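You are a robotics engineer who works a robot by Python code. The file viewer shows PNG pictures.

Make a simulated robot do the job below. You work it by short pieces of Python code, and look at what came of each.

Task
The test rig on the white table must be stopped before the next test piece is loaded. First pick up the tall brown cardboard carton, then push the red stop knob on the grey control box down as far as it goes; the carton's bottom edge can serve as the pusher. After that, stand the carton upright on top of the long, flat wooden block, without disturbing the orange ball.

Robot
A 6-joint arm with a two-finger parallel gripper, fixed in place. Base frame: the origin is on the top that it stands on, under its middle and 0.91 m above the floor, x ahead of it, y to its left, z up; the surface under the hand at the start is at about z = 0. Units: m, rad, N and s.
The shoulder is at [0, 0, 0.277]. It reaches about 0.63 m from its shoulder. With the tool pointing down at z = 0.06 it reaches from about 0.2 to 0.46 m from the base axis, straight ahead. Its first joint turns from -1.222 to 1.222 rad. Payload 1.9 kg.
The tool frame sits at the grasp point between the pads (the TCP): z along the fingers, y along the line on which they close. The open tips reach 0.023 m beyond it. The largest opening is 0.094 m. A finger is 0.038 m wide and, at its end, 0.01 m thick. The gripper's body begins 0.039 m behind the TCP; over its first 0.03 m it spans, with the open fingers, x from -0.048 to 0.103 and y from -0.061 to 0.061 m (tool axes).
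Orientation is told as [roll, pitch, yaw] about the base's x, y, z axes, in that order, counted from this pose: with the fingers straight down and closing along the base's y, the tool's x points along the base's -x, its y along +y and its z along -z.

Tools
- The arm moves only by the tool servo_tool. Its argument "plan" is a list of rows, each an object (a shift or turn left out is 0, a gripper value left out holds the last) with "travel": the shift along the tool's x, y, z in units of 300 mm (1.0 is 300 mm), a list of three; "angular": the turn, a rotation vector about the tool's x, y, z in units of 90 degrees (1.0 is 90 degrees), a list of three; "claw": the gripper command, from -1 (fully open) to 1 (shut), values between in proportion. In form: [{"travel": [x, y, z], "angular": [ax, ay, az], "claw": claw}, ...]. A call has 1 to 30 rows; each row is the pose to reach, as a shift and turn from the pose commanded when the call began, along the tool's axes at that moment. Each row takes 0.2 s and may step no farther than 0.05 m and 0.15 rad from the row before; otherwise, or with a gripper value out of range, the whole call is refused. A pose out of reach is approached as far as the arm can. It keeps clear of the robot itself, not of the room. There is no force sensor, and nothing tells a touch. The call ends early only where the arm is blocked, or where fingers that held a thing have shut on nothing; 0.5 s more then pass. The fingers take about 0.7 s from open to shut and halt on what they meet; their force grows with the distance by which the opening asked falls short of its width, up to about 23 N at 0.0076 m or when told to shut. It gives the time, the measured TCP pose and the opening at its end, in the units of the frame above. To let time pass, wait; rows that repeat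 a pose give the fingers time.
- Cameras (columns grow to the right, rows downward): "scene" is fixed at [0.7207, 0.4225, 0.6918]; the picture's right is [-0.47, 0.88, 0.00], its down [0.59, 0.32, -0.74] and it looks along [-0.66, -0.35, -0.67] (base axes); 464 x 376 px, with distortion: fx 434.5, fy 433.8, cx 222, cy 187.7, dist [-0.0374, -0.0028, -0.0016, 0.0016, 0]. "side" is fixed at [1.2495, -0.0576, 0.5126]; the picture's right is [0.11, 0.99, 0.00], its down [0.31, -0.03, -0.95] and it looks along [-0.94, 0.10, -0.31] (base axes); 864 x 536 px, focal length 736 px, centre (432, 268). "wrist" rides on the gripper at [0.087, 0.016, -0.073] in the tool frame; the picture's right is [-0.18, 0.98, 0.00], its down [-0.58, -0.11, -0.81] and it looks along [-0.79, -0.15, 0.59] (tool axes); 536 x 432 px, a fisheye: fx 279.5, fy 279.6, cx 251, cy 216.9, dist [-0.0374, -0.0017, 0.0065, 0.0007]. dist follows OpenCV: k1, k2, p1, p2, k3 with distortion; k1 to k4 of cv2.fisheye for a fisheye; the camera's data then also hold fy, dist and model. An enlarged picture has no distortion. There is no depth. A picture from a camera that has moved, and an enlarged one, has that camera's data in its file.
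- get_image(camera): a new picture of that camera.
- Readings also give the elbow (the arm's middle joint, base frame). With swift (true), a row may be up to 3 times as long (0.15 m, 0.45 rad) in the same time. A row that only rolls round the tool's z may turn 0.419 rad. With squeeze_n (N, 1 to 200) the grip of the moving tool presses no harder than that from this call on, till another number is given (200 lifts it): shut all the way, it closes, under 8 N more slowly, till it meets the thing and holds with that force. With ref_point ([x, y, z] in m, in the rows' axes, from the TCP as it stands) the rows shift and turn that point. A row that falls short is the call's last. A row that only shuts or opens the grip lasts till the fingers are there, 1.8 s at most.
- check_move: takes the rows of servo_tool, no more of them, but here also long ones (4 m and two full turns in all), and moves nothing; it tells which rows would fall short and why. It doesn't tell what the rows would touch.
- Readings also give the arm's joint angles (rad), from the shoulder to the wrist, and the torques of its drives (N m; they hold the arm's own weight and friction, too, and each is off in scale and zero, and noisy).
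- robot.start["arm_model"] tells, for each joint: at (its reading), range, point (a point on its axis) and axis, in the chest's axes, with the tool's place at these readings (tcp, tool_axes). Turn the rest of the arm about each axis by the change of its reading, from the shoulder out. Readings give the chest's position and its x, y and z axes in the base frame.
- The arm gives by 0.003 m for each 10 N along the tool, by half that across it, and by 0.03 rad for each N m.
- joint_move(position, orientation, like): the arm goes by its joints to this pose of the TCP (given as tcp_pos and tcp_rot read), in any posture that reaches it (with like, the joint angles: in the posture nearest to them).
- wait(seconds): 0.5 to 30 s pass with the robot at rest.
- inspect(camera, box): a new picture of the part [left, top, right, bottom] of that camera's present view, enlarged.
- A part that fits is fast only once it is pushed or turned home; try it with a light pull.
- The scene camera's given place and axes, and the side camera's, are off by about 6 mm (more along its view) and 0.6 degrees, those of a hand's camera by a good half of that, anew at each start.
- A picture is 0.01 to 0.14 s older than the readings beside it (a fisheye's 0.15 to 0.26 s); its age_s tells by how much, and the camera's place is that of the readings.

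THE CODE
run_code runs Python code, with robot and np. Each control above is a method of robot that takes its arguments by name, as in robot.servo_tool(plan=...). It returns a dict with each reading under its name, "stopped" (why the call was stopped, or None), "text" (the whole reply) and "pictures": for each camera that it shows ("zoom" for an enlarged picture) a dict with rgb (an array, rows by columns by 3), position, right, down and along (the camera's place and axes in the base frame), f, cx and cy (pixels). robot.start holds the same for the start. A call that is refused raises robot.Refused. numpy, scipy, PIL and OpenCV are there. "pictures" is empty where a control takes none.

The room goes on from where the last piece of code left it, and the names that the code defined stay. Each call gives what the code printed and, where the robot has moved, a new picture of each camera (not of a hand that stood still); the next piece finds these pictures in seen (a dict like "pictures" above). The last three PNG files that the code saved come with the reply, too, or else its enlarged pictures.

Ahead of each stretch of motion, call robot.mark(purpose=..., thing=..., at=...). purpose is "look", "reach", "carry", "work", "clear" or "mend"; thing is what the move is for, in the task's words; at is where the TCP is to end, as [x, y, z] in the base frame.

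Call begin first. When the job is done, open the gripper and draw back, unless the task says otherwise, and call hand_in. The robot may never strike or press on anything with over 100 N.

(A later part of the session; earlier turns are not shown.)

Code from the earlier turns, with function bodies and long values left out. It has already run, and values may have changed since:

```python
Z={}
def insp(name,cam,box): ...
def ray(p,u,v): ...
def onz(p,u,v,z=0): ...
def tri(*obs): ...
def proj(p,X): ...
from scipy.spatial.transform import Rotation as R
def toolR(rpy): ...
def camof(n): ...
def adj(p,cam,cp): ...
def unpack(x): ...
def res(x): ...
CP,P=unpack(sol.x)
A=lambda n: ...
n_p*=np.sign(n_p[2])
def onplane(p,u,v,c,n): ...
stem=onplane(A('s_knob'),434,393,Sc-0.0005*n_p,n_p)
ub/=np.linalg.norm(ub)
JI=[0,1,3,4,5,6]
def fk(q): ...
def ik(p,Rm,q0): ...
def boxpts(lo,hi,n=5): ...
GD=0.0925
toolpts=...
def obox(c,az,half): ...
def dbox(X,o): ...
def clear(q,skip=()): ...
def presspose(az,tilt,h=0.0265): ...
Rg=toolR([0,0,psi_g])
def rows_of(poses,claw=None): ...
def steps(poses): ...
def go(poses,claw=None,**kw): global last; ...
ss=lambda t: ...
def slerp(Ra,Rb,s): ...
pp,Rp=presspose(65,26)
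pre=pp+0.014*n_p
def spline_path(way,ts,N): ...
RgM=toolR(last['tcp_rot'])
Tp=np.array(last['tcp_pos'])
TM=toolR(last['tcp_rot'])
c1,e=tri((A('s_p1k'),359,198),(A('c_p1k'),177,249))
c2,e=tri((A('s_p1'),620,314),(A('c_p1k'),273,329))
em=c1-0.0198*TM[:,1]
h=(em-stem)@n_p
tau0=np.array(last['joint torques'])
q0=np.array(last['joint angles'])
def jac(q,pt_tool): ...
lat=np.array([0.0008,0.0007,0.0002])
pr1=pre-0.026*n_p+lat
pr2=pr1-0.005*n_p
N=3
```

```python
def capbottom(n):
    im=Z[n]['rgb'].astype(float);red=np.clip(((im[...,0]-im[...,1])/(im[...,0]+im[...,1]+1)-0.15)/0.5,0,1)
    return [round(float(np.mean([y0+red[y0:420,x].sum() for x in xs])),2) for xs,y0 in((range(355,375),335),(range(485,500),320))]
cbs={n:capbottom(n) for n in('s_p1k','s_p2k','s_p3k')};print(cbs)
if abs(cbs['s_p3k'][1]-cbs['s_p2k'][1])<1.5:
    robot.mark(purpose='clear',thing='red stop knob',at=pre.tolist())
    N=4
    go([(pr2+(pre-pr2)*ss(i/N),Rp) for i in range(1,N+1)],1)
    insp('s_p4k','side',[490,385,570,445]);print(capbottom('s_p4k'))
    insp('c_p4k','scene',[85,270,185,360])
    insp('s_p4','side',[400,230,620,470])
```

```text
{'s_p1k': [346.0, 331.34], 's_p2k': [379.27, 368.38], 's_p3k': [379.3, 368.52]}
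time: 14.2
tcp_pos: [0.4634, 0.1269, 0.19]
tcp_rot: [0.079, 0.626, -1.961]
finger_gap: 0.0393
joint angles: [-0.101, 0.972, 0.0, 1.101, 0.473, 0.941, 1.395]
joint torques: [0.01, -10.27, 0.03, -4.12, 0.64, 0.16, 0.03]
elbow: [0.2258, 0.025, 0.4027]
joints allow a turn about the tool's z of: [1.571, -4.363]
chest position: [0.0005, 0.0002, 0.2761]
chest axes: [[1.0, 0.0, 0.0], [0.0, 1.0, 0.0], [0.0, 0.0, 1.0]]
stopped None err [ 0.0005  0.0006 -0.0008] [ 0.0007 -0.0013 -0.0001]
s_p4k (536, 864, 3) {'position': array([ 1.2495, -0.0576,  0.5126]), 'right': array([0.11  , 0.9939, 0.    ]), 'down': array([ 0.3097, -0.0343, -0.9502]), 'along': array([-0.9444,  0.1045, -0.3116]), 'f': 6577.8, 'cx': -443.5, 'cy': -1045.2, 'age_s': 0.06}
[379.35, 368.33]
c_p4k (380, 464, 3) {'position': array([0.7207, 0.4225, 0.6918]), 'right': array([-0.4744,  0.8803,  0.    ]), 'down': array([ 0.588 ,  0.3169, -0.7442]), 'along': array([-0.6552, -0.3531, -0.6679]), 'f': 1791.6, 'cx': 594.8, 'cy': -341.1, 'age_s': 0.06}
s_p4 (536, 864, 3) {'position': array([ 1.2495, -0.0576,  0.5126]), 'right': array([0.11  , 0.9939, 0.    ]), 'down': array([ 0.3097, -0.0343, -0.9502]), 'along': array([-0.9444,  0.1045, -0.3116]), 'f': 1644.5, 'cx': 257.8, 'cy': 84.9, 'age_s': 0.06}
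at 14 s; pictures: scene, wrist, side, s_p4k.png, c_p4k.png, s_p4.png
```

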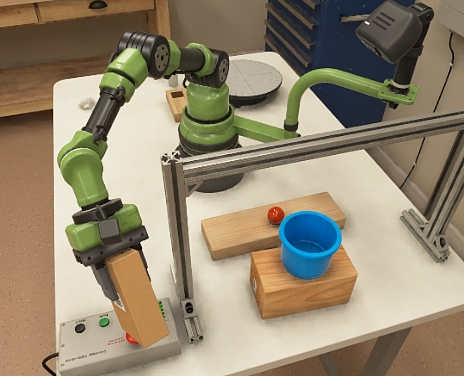

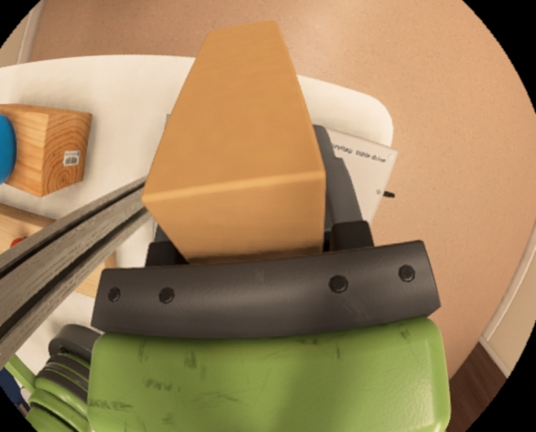

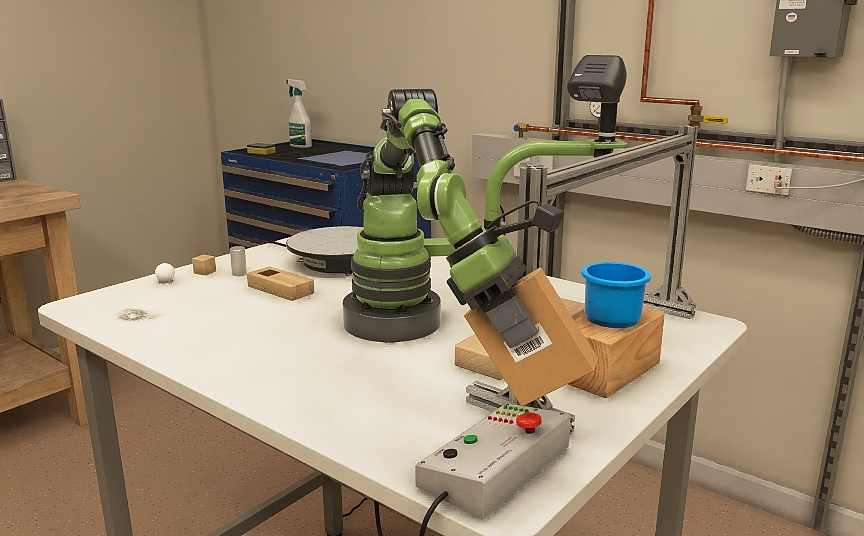

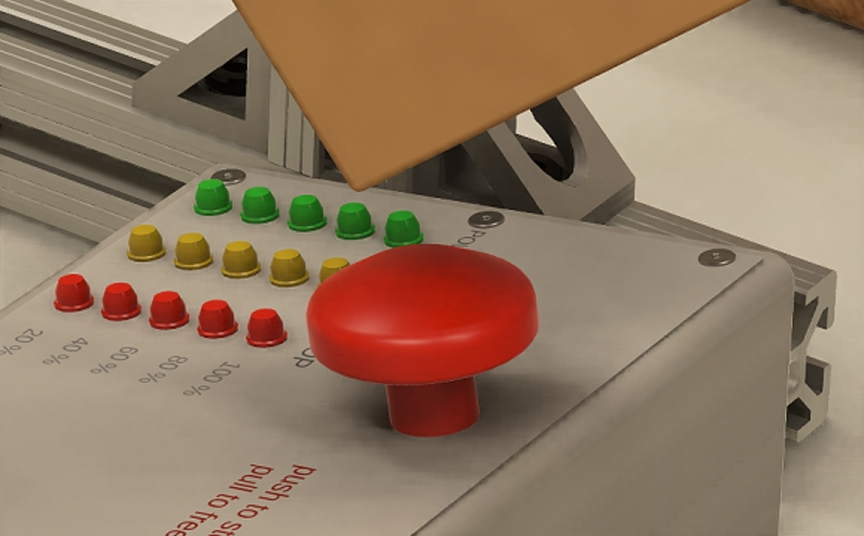

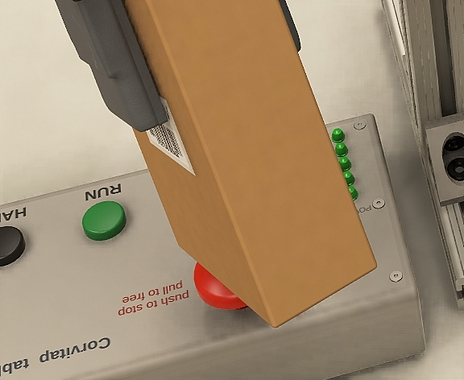

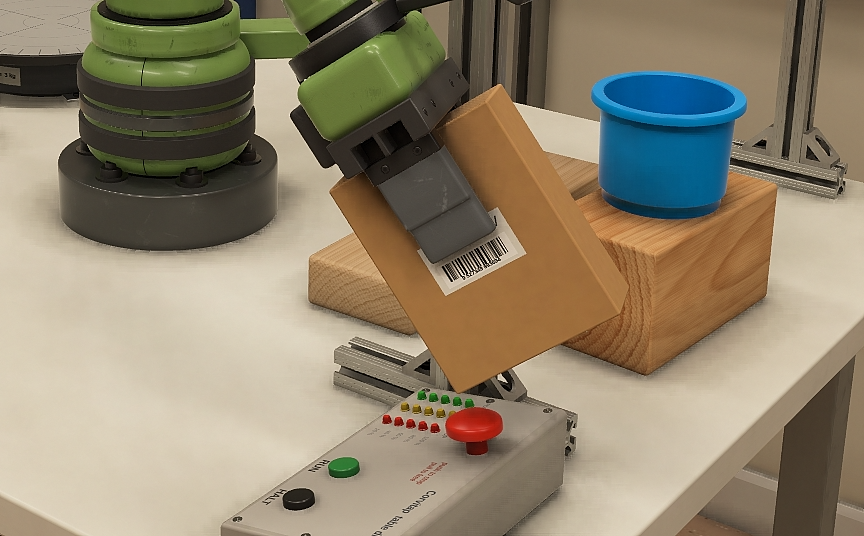

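```python
insp('s_bl1','side',[445,325,520,385])
insp('s_bl2','side',[525,285,595,330])
insp('c_bl2','scene',[280,182,350,232])
ub[2]=0;ub/=np.linalg.norm(ub);vb=np.array([ub[1],-ub[0],0])
dpsi=np.arctan2(ub[1],ub[0])-np.pi-(-1.256)
Rpl=R.from_euler('z',dpsi).as_matrix()@slerp(Rg,RgM,0.7)
pl=P['bNL']+0.0575*ub+0.043*vb;pl[2]=0.038+GD
prepl=pl+[0,0,0.012];print(pl)
N=27
way=[pre,[0.445,0.072,0.207],[0.385,0.018,0.208],[0.305,0.012,0.198],[0.225,0.085,0.178],prepl+[0.006,-0.007,0.015],prepl]
ts=[0,4.5,9,13,18.5,23.5,27]
pts=spline_path(way,ts,N)
poses3=[(p,slerp(Rp,Rpl,ss((i+1-4)/18))) for i,p in enumerate(pts)]
print(steps(poses3))
q=np.array(last['joint angles'])
for p,M in poses3:
    q,e=ik(p,M,q);print(p,np.round(q,2),round(e,4),clear(q)[:3],round((toolpts['carton']@M.T+p)[:,2].min(),3))
```

```text
s_bl1 (536, 864, 3) {'position': array([ 1.2495, -0.0576,  0.5126]), 'right': array([0.11  , 0.9939, 0.    ]), 'down': array([ 0.3097, -0.0343, -0.9502]), 'along': array([-0.9444,  0.1045, -0.3116]), 'f': 6577.8, 'cx': -19.1, 'cy': -509.2, 'age_s': 0.06}
s_bl2 (536, 864, 3) {'position': array([ 1.2495, -0.0576,  0.5126]), 'right': array([0.11  , 0.9939, 0.    ]), 'down': array([ 0.3097, -0.0343, -0.9502]), 'along': array([-0.9444,  0.1045, -0.3116]), 'f': 8770.4, 'cx': -1092.6, 'cy': -202.5, 'age_s': 0.06}
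c_bl2 (380, 464, 3) {'position': array([0.7207, 0.4225, 0.6918]), 'right': array([-0.4744,  0.8803,  0.    ]), 'down': array([ 0.588 ,  0.3169, -0.7442]), 'along': array([-0.6552, -0.3531, -0.6679]), 'f': 2866.7, 'cx': -382.5, 'cy': 61.9, 'age_s': 0.06}
[0.1772 0.1617 0.1305]
(np.float64(0.021099259064312596), 0.11247785072846282)
[0.4621 0.1222 0.1923] [-0.09  0.97  0.    1.11  0.47  0.95  1.38] 0.0 [('carton-knob', 0.012), ('body-post', 0.032), ('carton-ctl', 0.035)] 0.087
[0.4596 0.1117 0.1959] [-0.06  0.94  0.    1.14  0.48  0.96  1.35] 0.0 [('carton-knob', 0.017), ('body-post', 0.036), ('carton-ctl', 0.039)] 0.091
[0.4552 0.0969 0.2006] [-0.03  0.91  0.    1.18  0.48  0.98  1.31] 0.0 [('carton-knob', 0.026), ('body-post', 0.043), ('carton-ctl', 0.043)] 0.095
[0.4489 0.0803 0.2051] [0.01 0.88 0.   1.23 0.49 0.99 1.25] 0.0 [('carton-knob', 0.04), ('carton-ctl', 0.048), ('body-post', 0.05)] 0.1
[0.4405 0.0641 0.2084] [0.05 0.84 0.   1.29 0.49 1.   1.19] 0.0 [('carton-ctl', 0.051), ('carton-knob', 0.054), ('body-post', 0.058)] 0.103
[0.43   0.0496 0.2101] [0.09 0.81 0.   1.34 0.48 1.02 1.12] 0.0 [('carton-ctl', 0.055), ('carton-post', 0.065), ('carton-knob', 0.065)] 0.104
[0.4172 0.037  0.2103] [0.12 0.77 0.   1.4  0.46 1.04 1.04] 0.0 [('carton-post', 0.057), ('carton-ctl', 0.059), ('cam-post', 0.071)] 0.104
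[0.4022 0.0264 0.2095] [0.15 0.74 0.   1.47 0.43 1.04 0.96] 0.0 [('carton-post', 0.05), ('cam-post', 0.061), ('carton-ctl', 0.068)] 0.103
[0.385 0.018 0.208] [0.16 0.69 0.   1.55 0.39 1.04 0.87] 0.0 [('carton-post', 0.041), ('cam-post', 0.052), ('cam-beam', 0.065)] 0.101
[0.3657 0.0119 0.206 ] [0.18 0.65 0.   1.63 0.36 1.02 0.79] 0.0 [('carton-post', 0.042), ('cam-post', 0.05), ('cam-beam', 0.059)] 0.099
[0.3453 0.0086 0.2037] [0.18 0.6  0.   1.73 0.32 0.99 0.72] 0.0 [('cam-post', 0.049), ('carton-post', 0.05), ('cam-beam', 0.059)] 0.097
[0.3247 0.0084 0.201 ] [0.17 0.55 0.   1.83 0.29 0.94 0.66] 0.0 [('cam-post', 0.047), ('cam-beam', 0.054), ('carton-post', 0.055)] 0.095
[0.305 0.012 0.198] [0.14 0.5  0.   1.92 0.25 0.88 0.63] 0.0 [('cam-post', 0.059), ('cam-beam', 0.062), ('carton-post', 0.068)] 0.093
[0.2871 0.0195 0.1946] [0.09 0.45 0.   2.01 0.22 0.82 0.62] 0.0 [('carton-foot', 0.065), ('cam-post', 0.071), ('cam-beam', 0.074)] 0.091
[0.2709 0.0304 0.1911] [0.02 0.42 0.   2.09 0.18 0.75 0.65] 0.0 [('carton-foot', 0.063), ('carton-block', 0.08), ('cam-beam', 0.083)] 0.089
[0.2563 0.044  0.1873] [-0.06  0.39  0.    2.15  0.13  0.69  0.7 ] 0.0 [('carton-foot', 0.063), ('carton-block', 0.068), ('cam-beam', 0.089)] 0.087
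[0.243  0.0596 0.1836] [-0.16  0.38  0.    2.21  0.07  0.64  0.79] 0.0 [('carton-block', 0.06), ('carton-foot', 0.063), ('cam-beam', 0.093)] 0.085
[0.2308 0.0764 0.1798] [-0.27  0.37  0.    2.24  0.01  0.6   0.89] 0.0 [('carton-block', 0.054), ('carton-foot', 0.062), ('body-post', 0.095)] 0.083
[0.2194 0.0937 0.1762] [-0.37  0.37  0.    2.26 -0.05  0.57  1.  ] 0.0 [('carton-block', 0.049), ('carton-foot', 0.058), ('body-base', 0.086)] 0.081
[0.209  0.1106 0.1727] [-0.47  0.38  0.    2.27 -0.1   0.55  1.11] 0.0 [('carton-block', 0.045), ('carton-foot', 0.054), ('carton-ball', 0.077)] 0.079
[0.1997 0.1264 0.169 ] [-0.56  0.4   0.    2.27 -0.13  0.54  1.2 ] 0.0 [('carton-block', 0.041), ('carton-foot', 0.055), ('carton-ball', 0.061)] 0.076
[0.1918 0.1401 0.1649] [-0.63  0.42  0.    2.27 -0.14  0.53  1.27] 0.0 [('carton-block', 0.037), ('carton-ball', 0.046), ('carton-foot', 0.061)] 0.072
[0.1856 0.1508 0.1602] [-0.69  0.44  0.    2.27 -0.14  0.51  1.33] 0.0 [('carton-block', 0.032), ('carton-ball', 0.034), ('body-bucket', 0.06)] 0.067
[0.1813 0.1576 0.1546] [-0.72  0.46  0.    2.27 -0.13  0.48  1.37] 0.0 [('carton-ball', 0.026), ('carton-block', 0.027), ('body-bucket', 0.055)] 0.062
[0.1787 0.1608 0.1489] [-0.74  0.48  0.    2.27 -0.12  0.45  1.4 ] 0.0 [('carton-block', 0.021), ('carton-ball', 0.022), ('body-bucket', 0.051)] 0.056
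[0.1775 0.1617 0.1443] [-0.74  0.5   0.    2.28 -0.12  0.42  1.41] 0.0 [('carton-block', 0.017), ('carton-ball', 0.02), ('body-bucket', 0.05)] 0.052
[0.1772 0.1617 0.1425] [-0.74  0.51  0.    2.28 -0.11  0.41  1.41] 0.0 [('carton-block', 0.015), ('carton-ball', 0.02), ('body-bucket', 0.049)] 0.05
at 14 s; pictures: s_bl1.png, s_bl2.png, c_bl2.png
```

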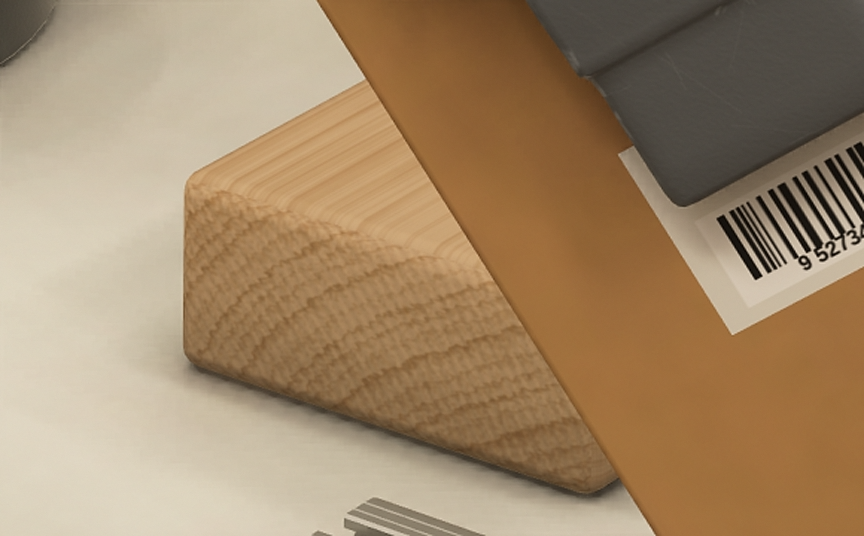

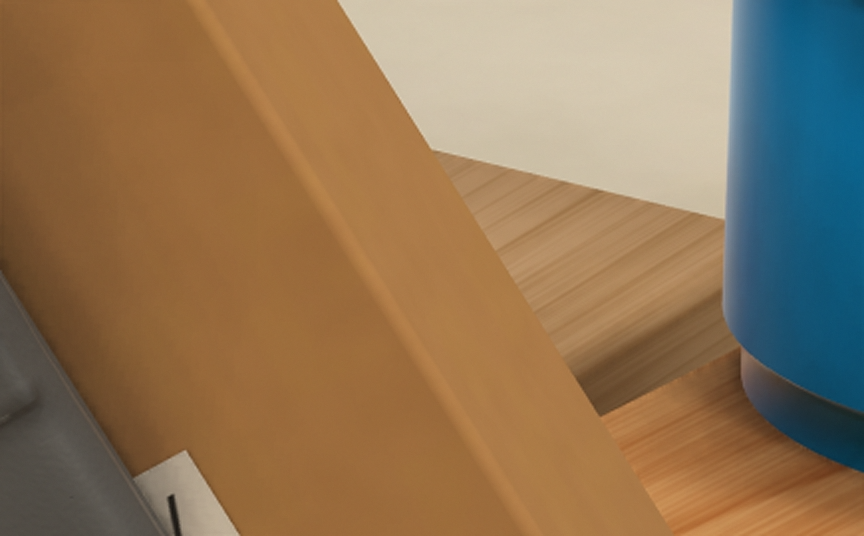

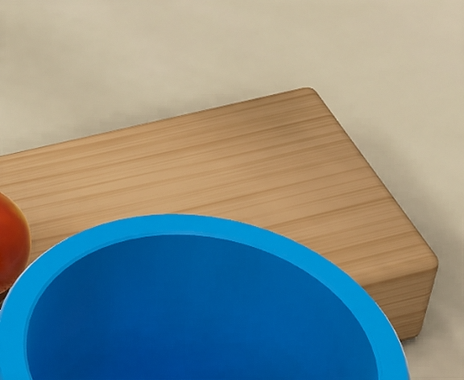

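```python
chk=robot.check_move(plan=rows_of(poses3,1));print(chk['text'])
if 'every row is in reach' in chk['text']:
    robot.mark(purpose='carry',thing='tall brown cardboard carton, onto the long, flat wooden block',at=pl.tolist())
    go(poses3,1)
    insp('s_q1','side',[420,230,600,400])
    insp('c_q1','scene',[185,150,315,275])
    insp('w_q1','wrist',[80,0,460,340])
```

```text
every row is in reach
time: 20.1
tcp_pos: [0.1777, 0.161, 0.1437]
tcp_rot: [0.001, -0.001, -0.766]
finger_gap: 0.0393
joint angles: [-0.74, 0.503, 0.0, 2.281, -0.108, 0.412, 1.407]
joint torques: [0.62, -5.17, 0.01, -2.03, 0.1, -0.05, -0.07]
elbow: [0.1088, 0.0994, 0.4891]
joints allow a turn about the tool's z of: [1.571, -4.363]
chest position: [0.0005, 0.0002, 0.2761]
chest axes: [[1.0, 0.0, 0.0], [0.0, 1.0, 0.0], [0.0, 0.0, 1.0]]
stopped None err [ 0.0005 -0.0007  0.0012] [0.0025 0.0011 0.0007]
s_q1 (536, 864, 3) {'position': array([ 1.2495, -0.0576,  0.5126]), 'right': array([0.11  , 0.9939, 0.    ]), 'down': array([ 0.3097, -0.0343, -0.9502]), 'along': array([-0.9444,  0.1045, -0.3116]), 'f': 2321.6, 'cx': 186.1, 'cy': 119.8, 'age_s': 0.098}
c_q1 (380, 464, 3) {'position': array([0.7207, 0.4225, 0.6918]), 'right': array([-0.4744,  0.8803,  0.    ]), 'down': array([ 0.588 ,  0.3169, -0.7442]), 'along': array([-0.6552, -0.3531, -0.6679]), 'f': 1315.3, 'cx': 146.9, 'cy': 114.4, 'age_s': 0.098}
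w_q1 (536, 536, 3) {'position': array([0.1252, 0.2342, 0.2151]), 'right': array([0.8139, 0.581 , 0.0026]), 'down': array([ 0.3411, -0.4813,  0.8075]), 'along': array([ 0.4704, -0.6564, -0.5899]), 'f': 220.4, 'cx': 222.6, 'cy': 360.9, 'age_s': 0.176}
at 20 s; pictures: scene, wrist, side, s_q1.png, c_q1.png, w_q1.png
```

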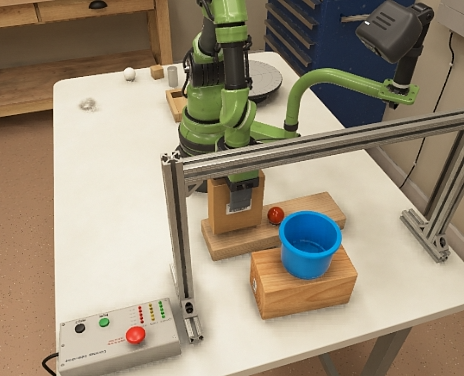

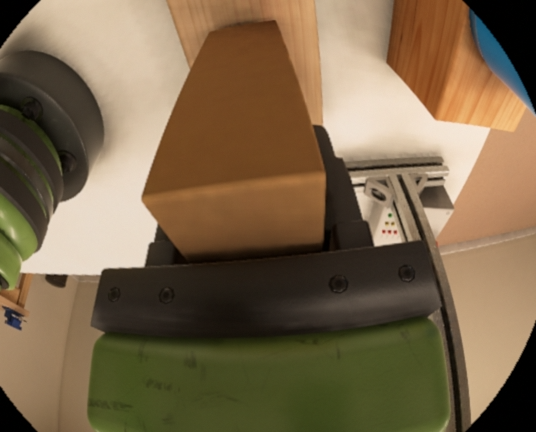

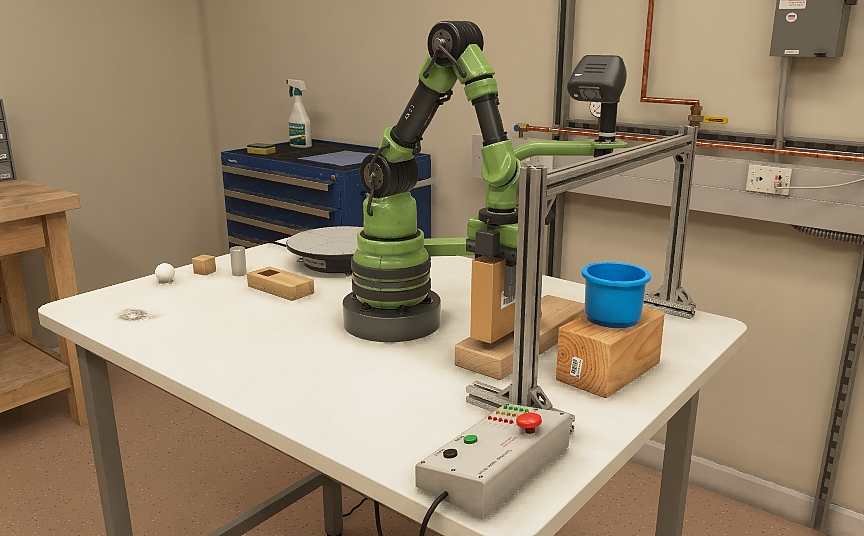

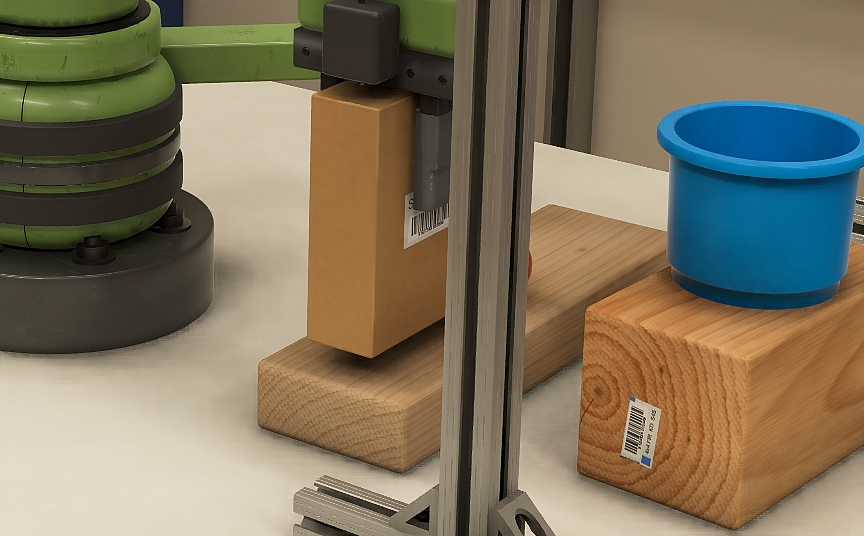

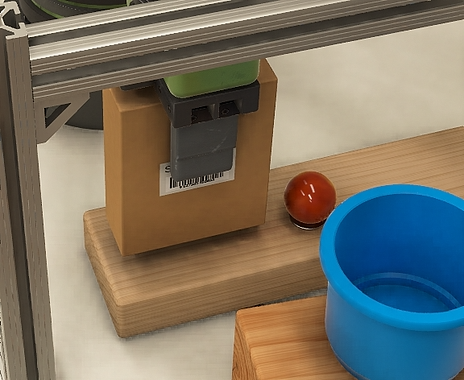

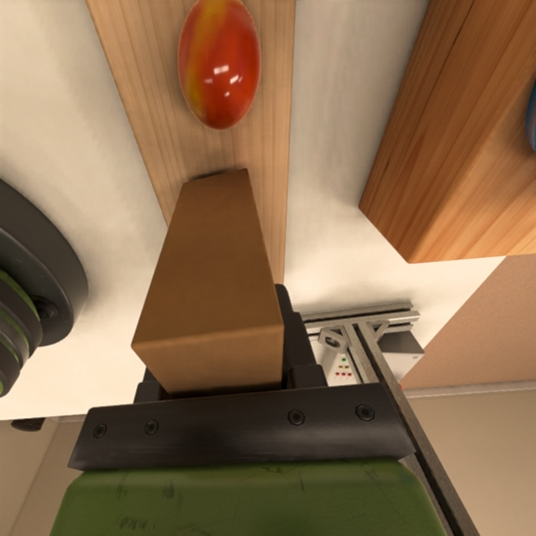

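```python
c1,e=tri((A('s_q1'),372,359),(A('c_q1'),123,256));print(c1,e,(c1-P['bNL'])@ub,(c1-P['bNL'])@vb)
c2=onz(A('c_q1'),266,222,c1[2]);print(c2,(c2-P['bNL'])@ub,(c2-P['bNL'])@vb)
tau0=np.array(last['joint torques'])
pl2=pl.copy();pl2[2]=0.1285
if (c2-P['bNL'])@ub<0.115 and (c1-P['bNL'])@ub>0.002:
    robot.mark(purpose='carry',thing='tall brown cardboard carton, onto the long, flat wooden block',at=pl2.tolist())
    N=5
    go([(prepl+(pl2-prepl)*ss(i/N),Rpl) for i in range(1,N+1)],1)
    print('dtau',np.array(last['joint torques'])-tau0)
    insp('s_q2','side',[445,310,535,385])
    insp('c_q2','scene',[190,180,300,265])
```

```text
[0.2239 0.1403 0.0505] [0.0005, 0.0005] 0.009011394026009088 0.06005140710449461
[0.1513 0.2092 0.0505] 0.10906395881886925 0.05927716927184194
time: 21.3
tcp_pos: [0.1783, 0.1615, 0.1301]
tcp_rot: [0.001, 0.001, -0.767]
finger_gap: 0.0393
joint angles: [-0.738, 0.555, 0.0, 2.286, -0.082, 0.347, 1.412]
joint torques: [0.22, -4.98, 0.2, -1.44, 0.15, 0.01, -0.02]
elbow: [0.1153, 0.108, 0.4818]
joints allow a turn about the tool's z of: [1.571, -4.363]
chest position: [0.0005, 0.0002, 0.2761]
chest axes: [[1.0, 0.0, 0.0], [0.0, 1.0, 0.0], [0.0, 0.0, 1.0]]
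stopped None err [ 0.0011 -0.0002  0.0016] [ 0.0038  0.0025 -0.0003]
dtau [-0.4   0.19  0.19  0.59  0.05  0.06  0.05]
s_q2 (536, 864, 3) {'position': array([ 1.2495, -0.0576,  0.5126]), 'right': array([0.11  , 0.9939, 0.    ]), 'down': array([ 0.3097, -0.0343, -0.9502]), 'along': array([-0.9444,  0.1045, -0.3116]), 'f': 5262.3, 'cx': 17.5, 'cy': -300.2, 'age_s': 0.079}
c_q2 (380, 464, 3) {'position': array([0.7207, 0.4225, 0.6918]), 'right': array([-0.4744,  0.8803,  0.    ]), 'down': array([ 0.588 ,  0.3169, -0.7442]), 'along': array([-0.6552, -0.3531, -0.6679]), 'f': 1829.4, 'cx': 135.0, 'cy': 42.7, 'age_s': 0.079}
at 21 s; pictures: scene, wrist, side, s_q2.png, c_q2.png
```

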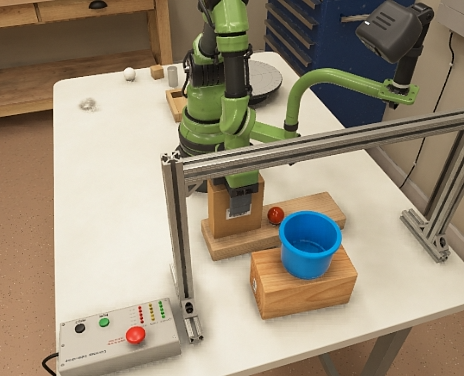

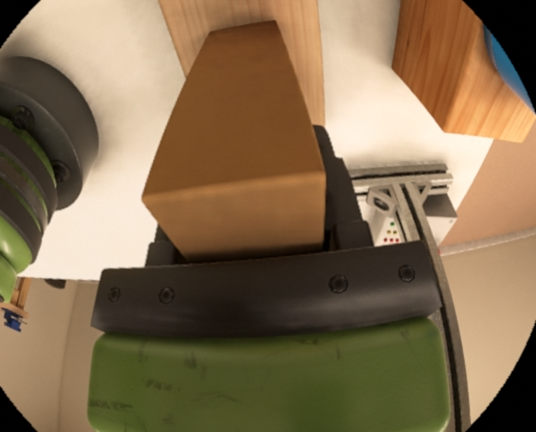

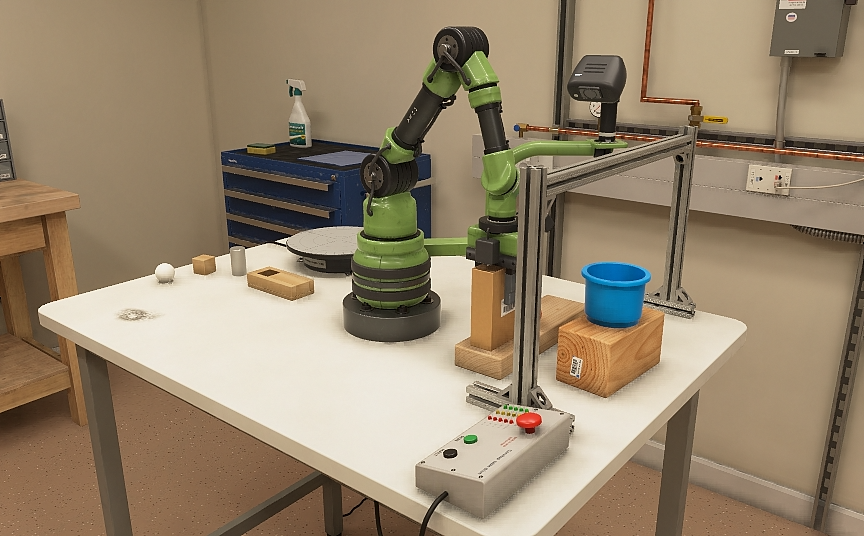

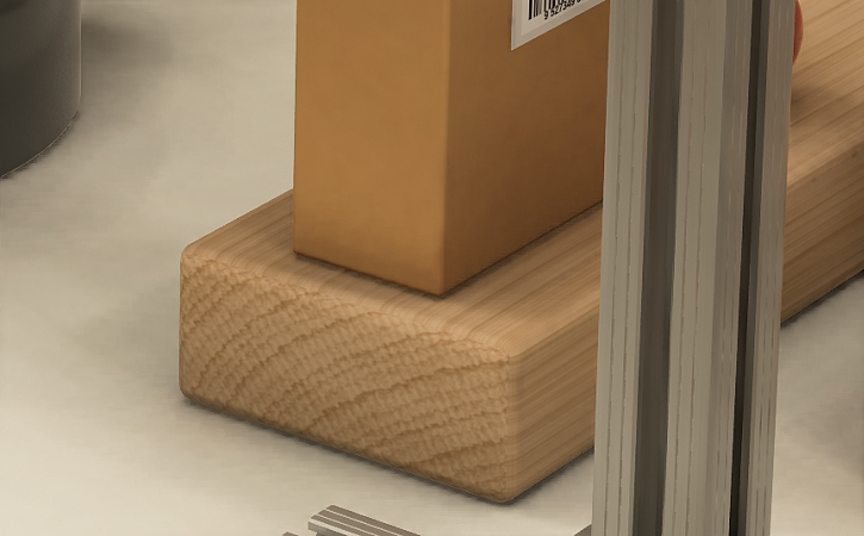

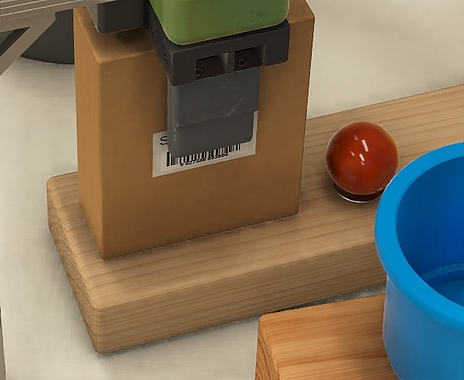

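```python
pl3=pl2-[0,0,0.0006];up=pl3+[0,0,0.125]
N=8
poses4=[(pl3,Rpl),(pl3,Rpl)]+[(pl3+(up-pl3)*ss(i/N),Rpl) for i in range(1,N+1)]
claws=[1]+[-1]*(N+1)
q=np.array(last['joint angles'])
for p,M in poses4[::3]:
    q,e=ik(p,M,q);print(p,np.round(q,2),clear(q,('carton',))[:3])
chk=robot.check_move(plan=rows_of(poses4,claws));print(chk['text'])
if 'every row is in reach' in chk['text']:
    robot.mark(purpose='clear',thing='tall brown cardboard carton',at=up.tolist())
    go(poses4,claws)
    insp('s_e','side',[420,220,640,450])
    insp('c_e','scene',[185,150,315,275])
    insp('s_ek','side',[490,385,570,445]);print(capbottom('s_ek'))
    b=robot.inspect(camera='scene',box=[245,190,305,240])['pictures']['zoom']['rgb']
    def ballc(im):
        im=im.astype(float);m=(im[...,0]>2.6*im[...,1])&(im[...,0]>70);m[:,:165]=False;ys,xs=np.nonzero(m);return xs.min(),xs.max(),ys.min(),round(xs.mean(),1),round(ys.mean(),1)
    print('ball',ballc(Z['c_ball']['rgb']),ballc(b))
```

```text
[0.1772 0.1617 0.1279] [-0.74  0.56  0.    2.29 -0.1   0.34  1.44] [('body-bucket', 0.045), ('fing-bucket', 0.061), ('fing-ball', 0.061)]
[0.1772 0.1617 0.1474] [-0.74  0.49  0.    2.27 -0.12  0.44  1.41] [('body-bucket', 0.051), ('fing-bucket', 0.061), ('fing-ball', 0.074)]
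[0.1772 0.1617 0.2133] [-0.74  0.26  0.    2.18 -0.22  0.82  1.3 ] [('fing-bucket', 0.067), ('body-beam', 0.069), ('wrist-beam', 0.079)]
[0.1772 0.1617 0.2529] [-0.74  0.17  0.    2.08 -0.29  1.05  1.23] [('body-beam', 0.068), ('cam-beam', 0.08), ('body-base', 0.083)]
every row is in reach
time: 24.6
tcp_pos: [0.1776, 0.1617, 0.2537]
tcp_rot: [-0.002, -0.002, -0.765]
finger_gap: 0.094
joint angles: [-0.742, 0.166, 0.0, 2.077, -0.286, 1.052, 1.227]
joint torques: [0.06, -4.58, 0.04, -2.93, -0.03, 0.08, -0.02]
elbow: [0.0492, 0.0458, 0.5277]
joints allow a turn about the tool's z of: [1.745, -4.189]
chest position: [0.0005, 0.0002, 0.2761]
chest axes: [[1.0, 0.0, 0.0], [0.0, 1.0, 0.0], [0.0, 0.0, 1.0]]
stopped None err [0.0004 0.     0.0008] [-0.0004  0.0025  0.0017]
s_e (536, 864, 3) {'position': array([ 1.2495, -0.0576,  0.5126]), 'right': array([0.11  , 0.9939, 0.    ]), 'down': array([ 0.3097, -0.0343, -0.9502]), 'along': array([-0.9444,  0.1045, -0.3116]), 'f': 1716.0, 'cx': 203.6, 'cy': 111.9, 'age_s': 0.106}
c_e (380, 464, 3) {'position': array([0.7207, 0.4225, 0.6918]), 'right': array([-0.4744,  0.8803,  0.    ]), 'down': array([ 0.588 ,  0.3169, -0.7442]), 'along': array([-0.6552, -0.3531, -0.6679]), 'f': 1315.3, 'cx': 146.9, 'cy': 114.4, 'age_s': 0.106}
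s_ek (536, 864, 3) {'position': array([ 1.2495, -0.0576,  0.5126]), 'right': array([0.11  , 0.9939, 0.    ]), 'down': array([ 0.3097, -0.0343, -0.9502]), 'along': array([-0.9444,  0.1045, -0.3116]), 'f': 6577.8, 'cx': -443.5, 'cy': -1045.2, 'age_s': 0.106}
[378.35, 367.95]
ball (np.int64(177), np.int64(297), np.int64(129), np.float64(236.9), np.float64(190.5)) (np.int64(179), np.int64(297), np.int64(130), np.float64(238.4), np.float64(190.3))
at 25 s; pictures: scene, wrist, side, s_e.png, c_e.png, s_ek.png
```

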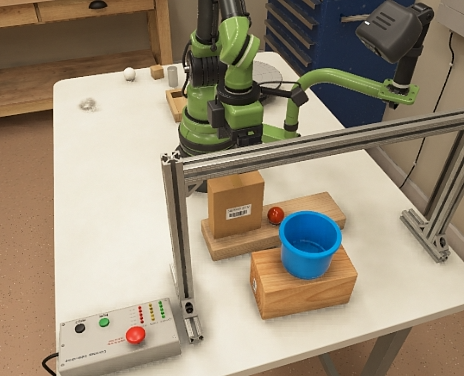

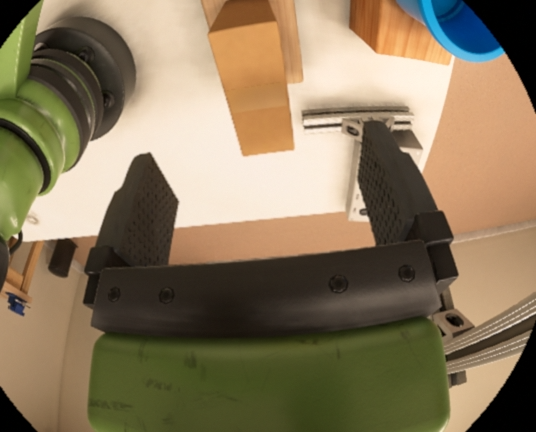

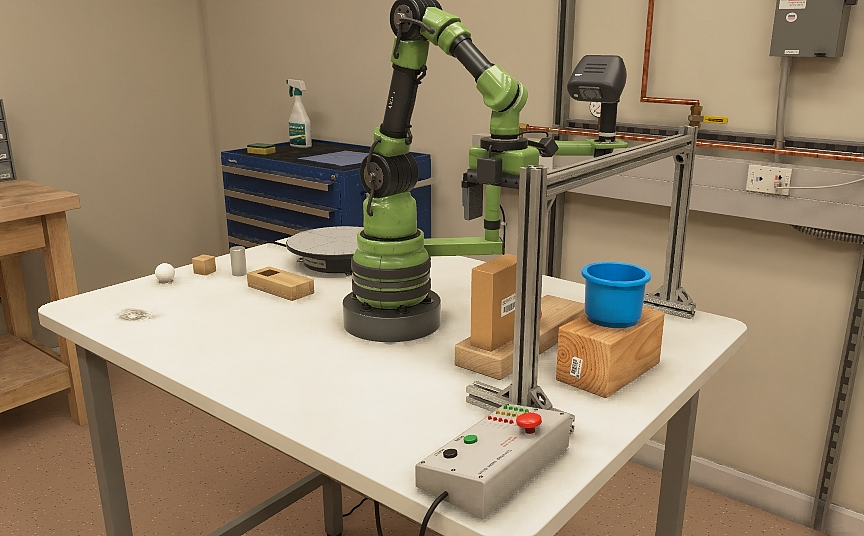

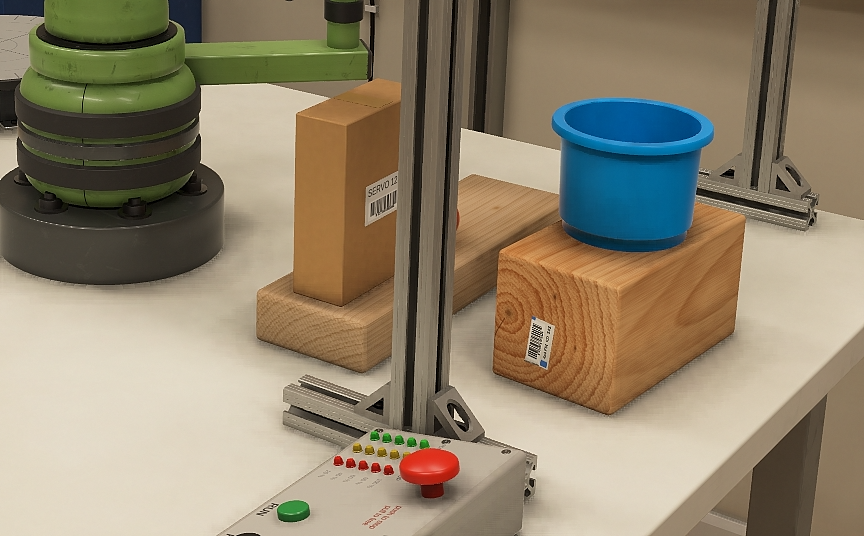

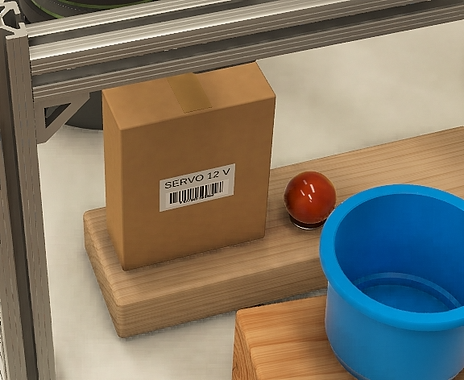

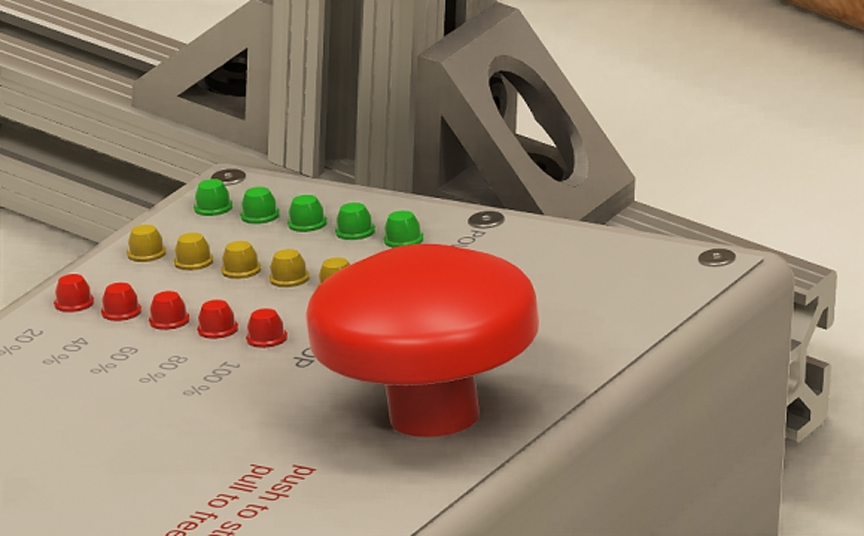

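Request:
hand_in()

```text
Handed in.
```

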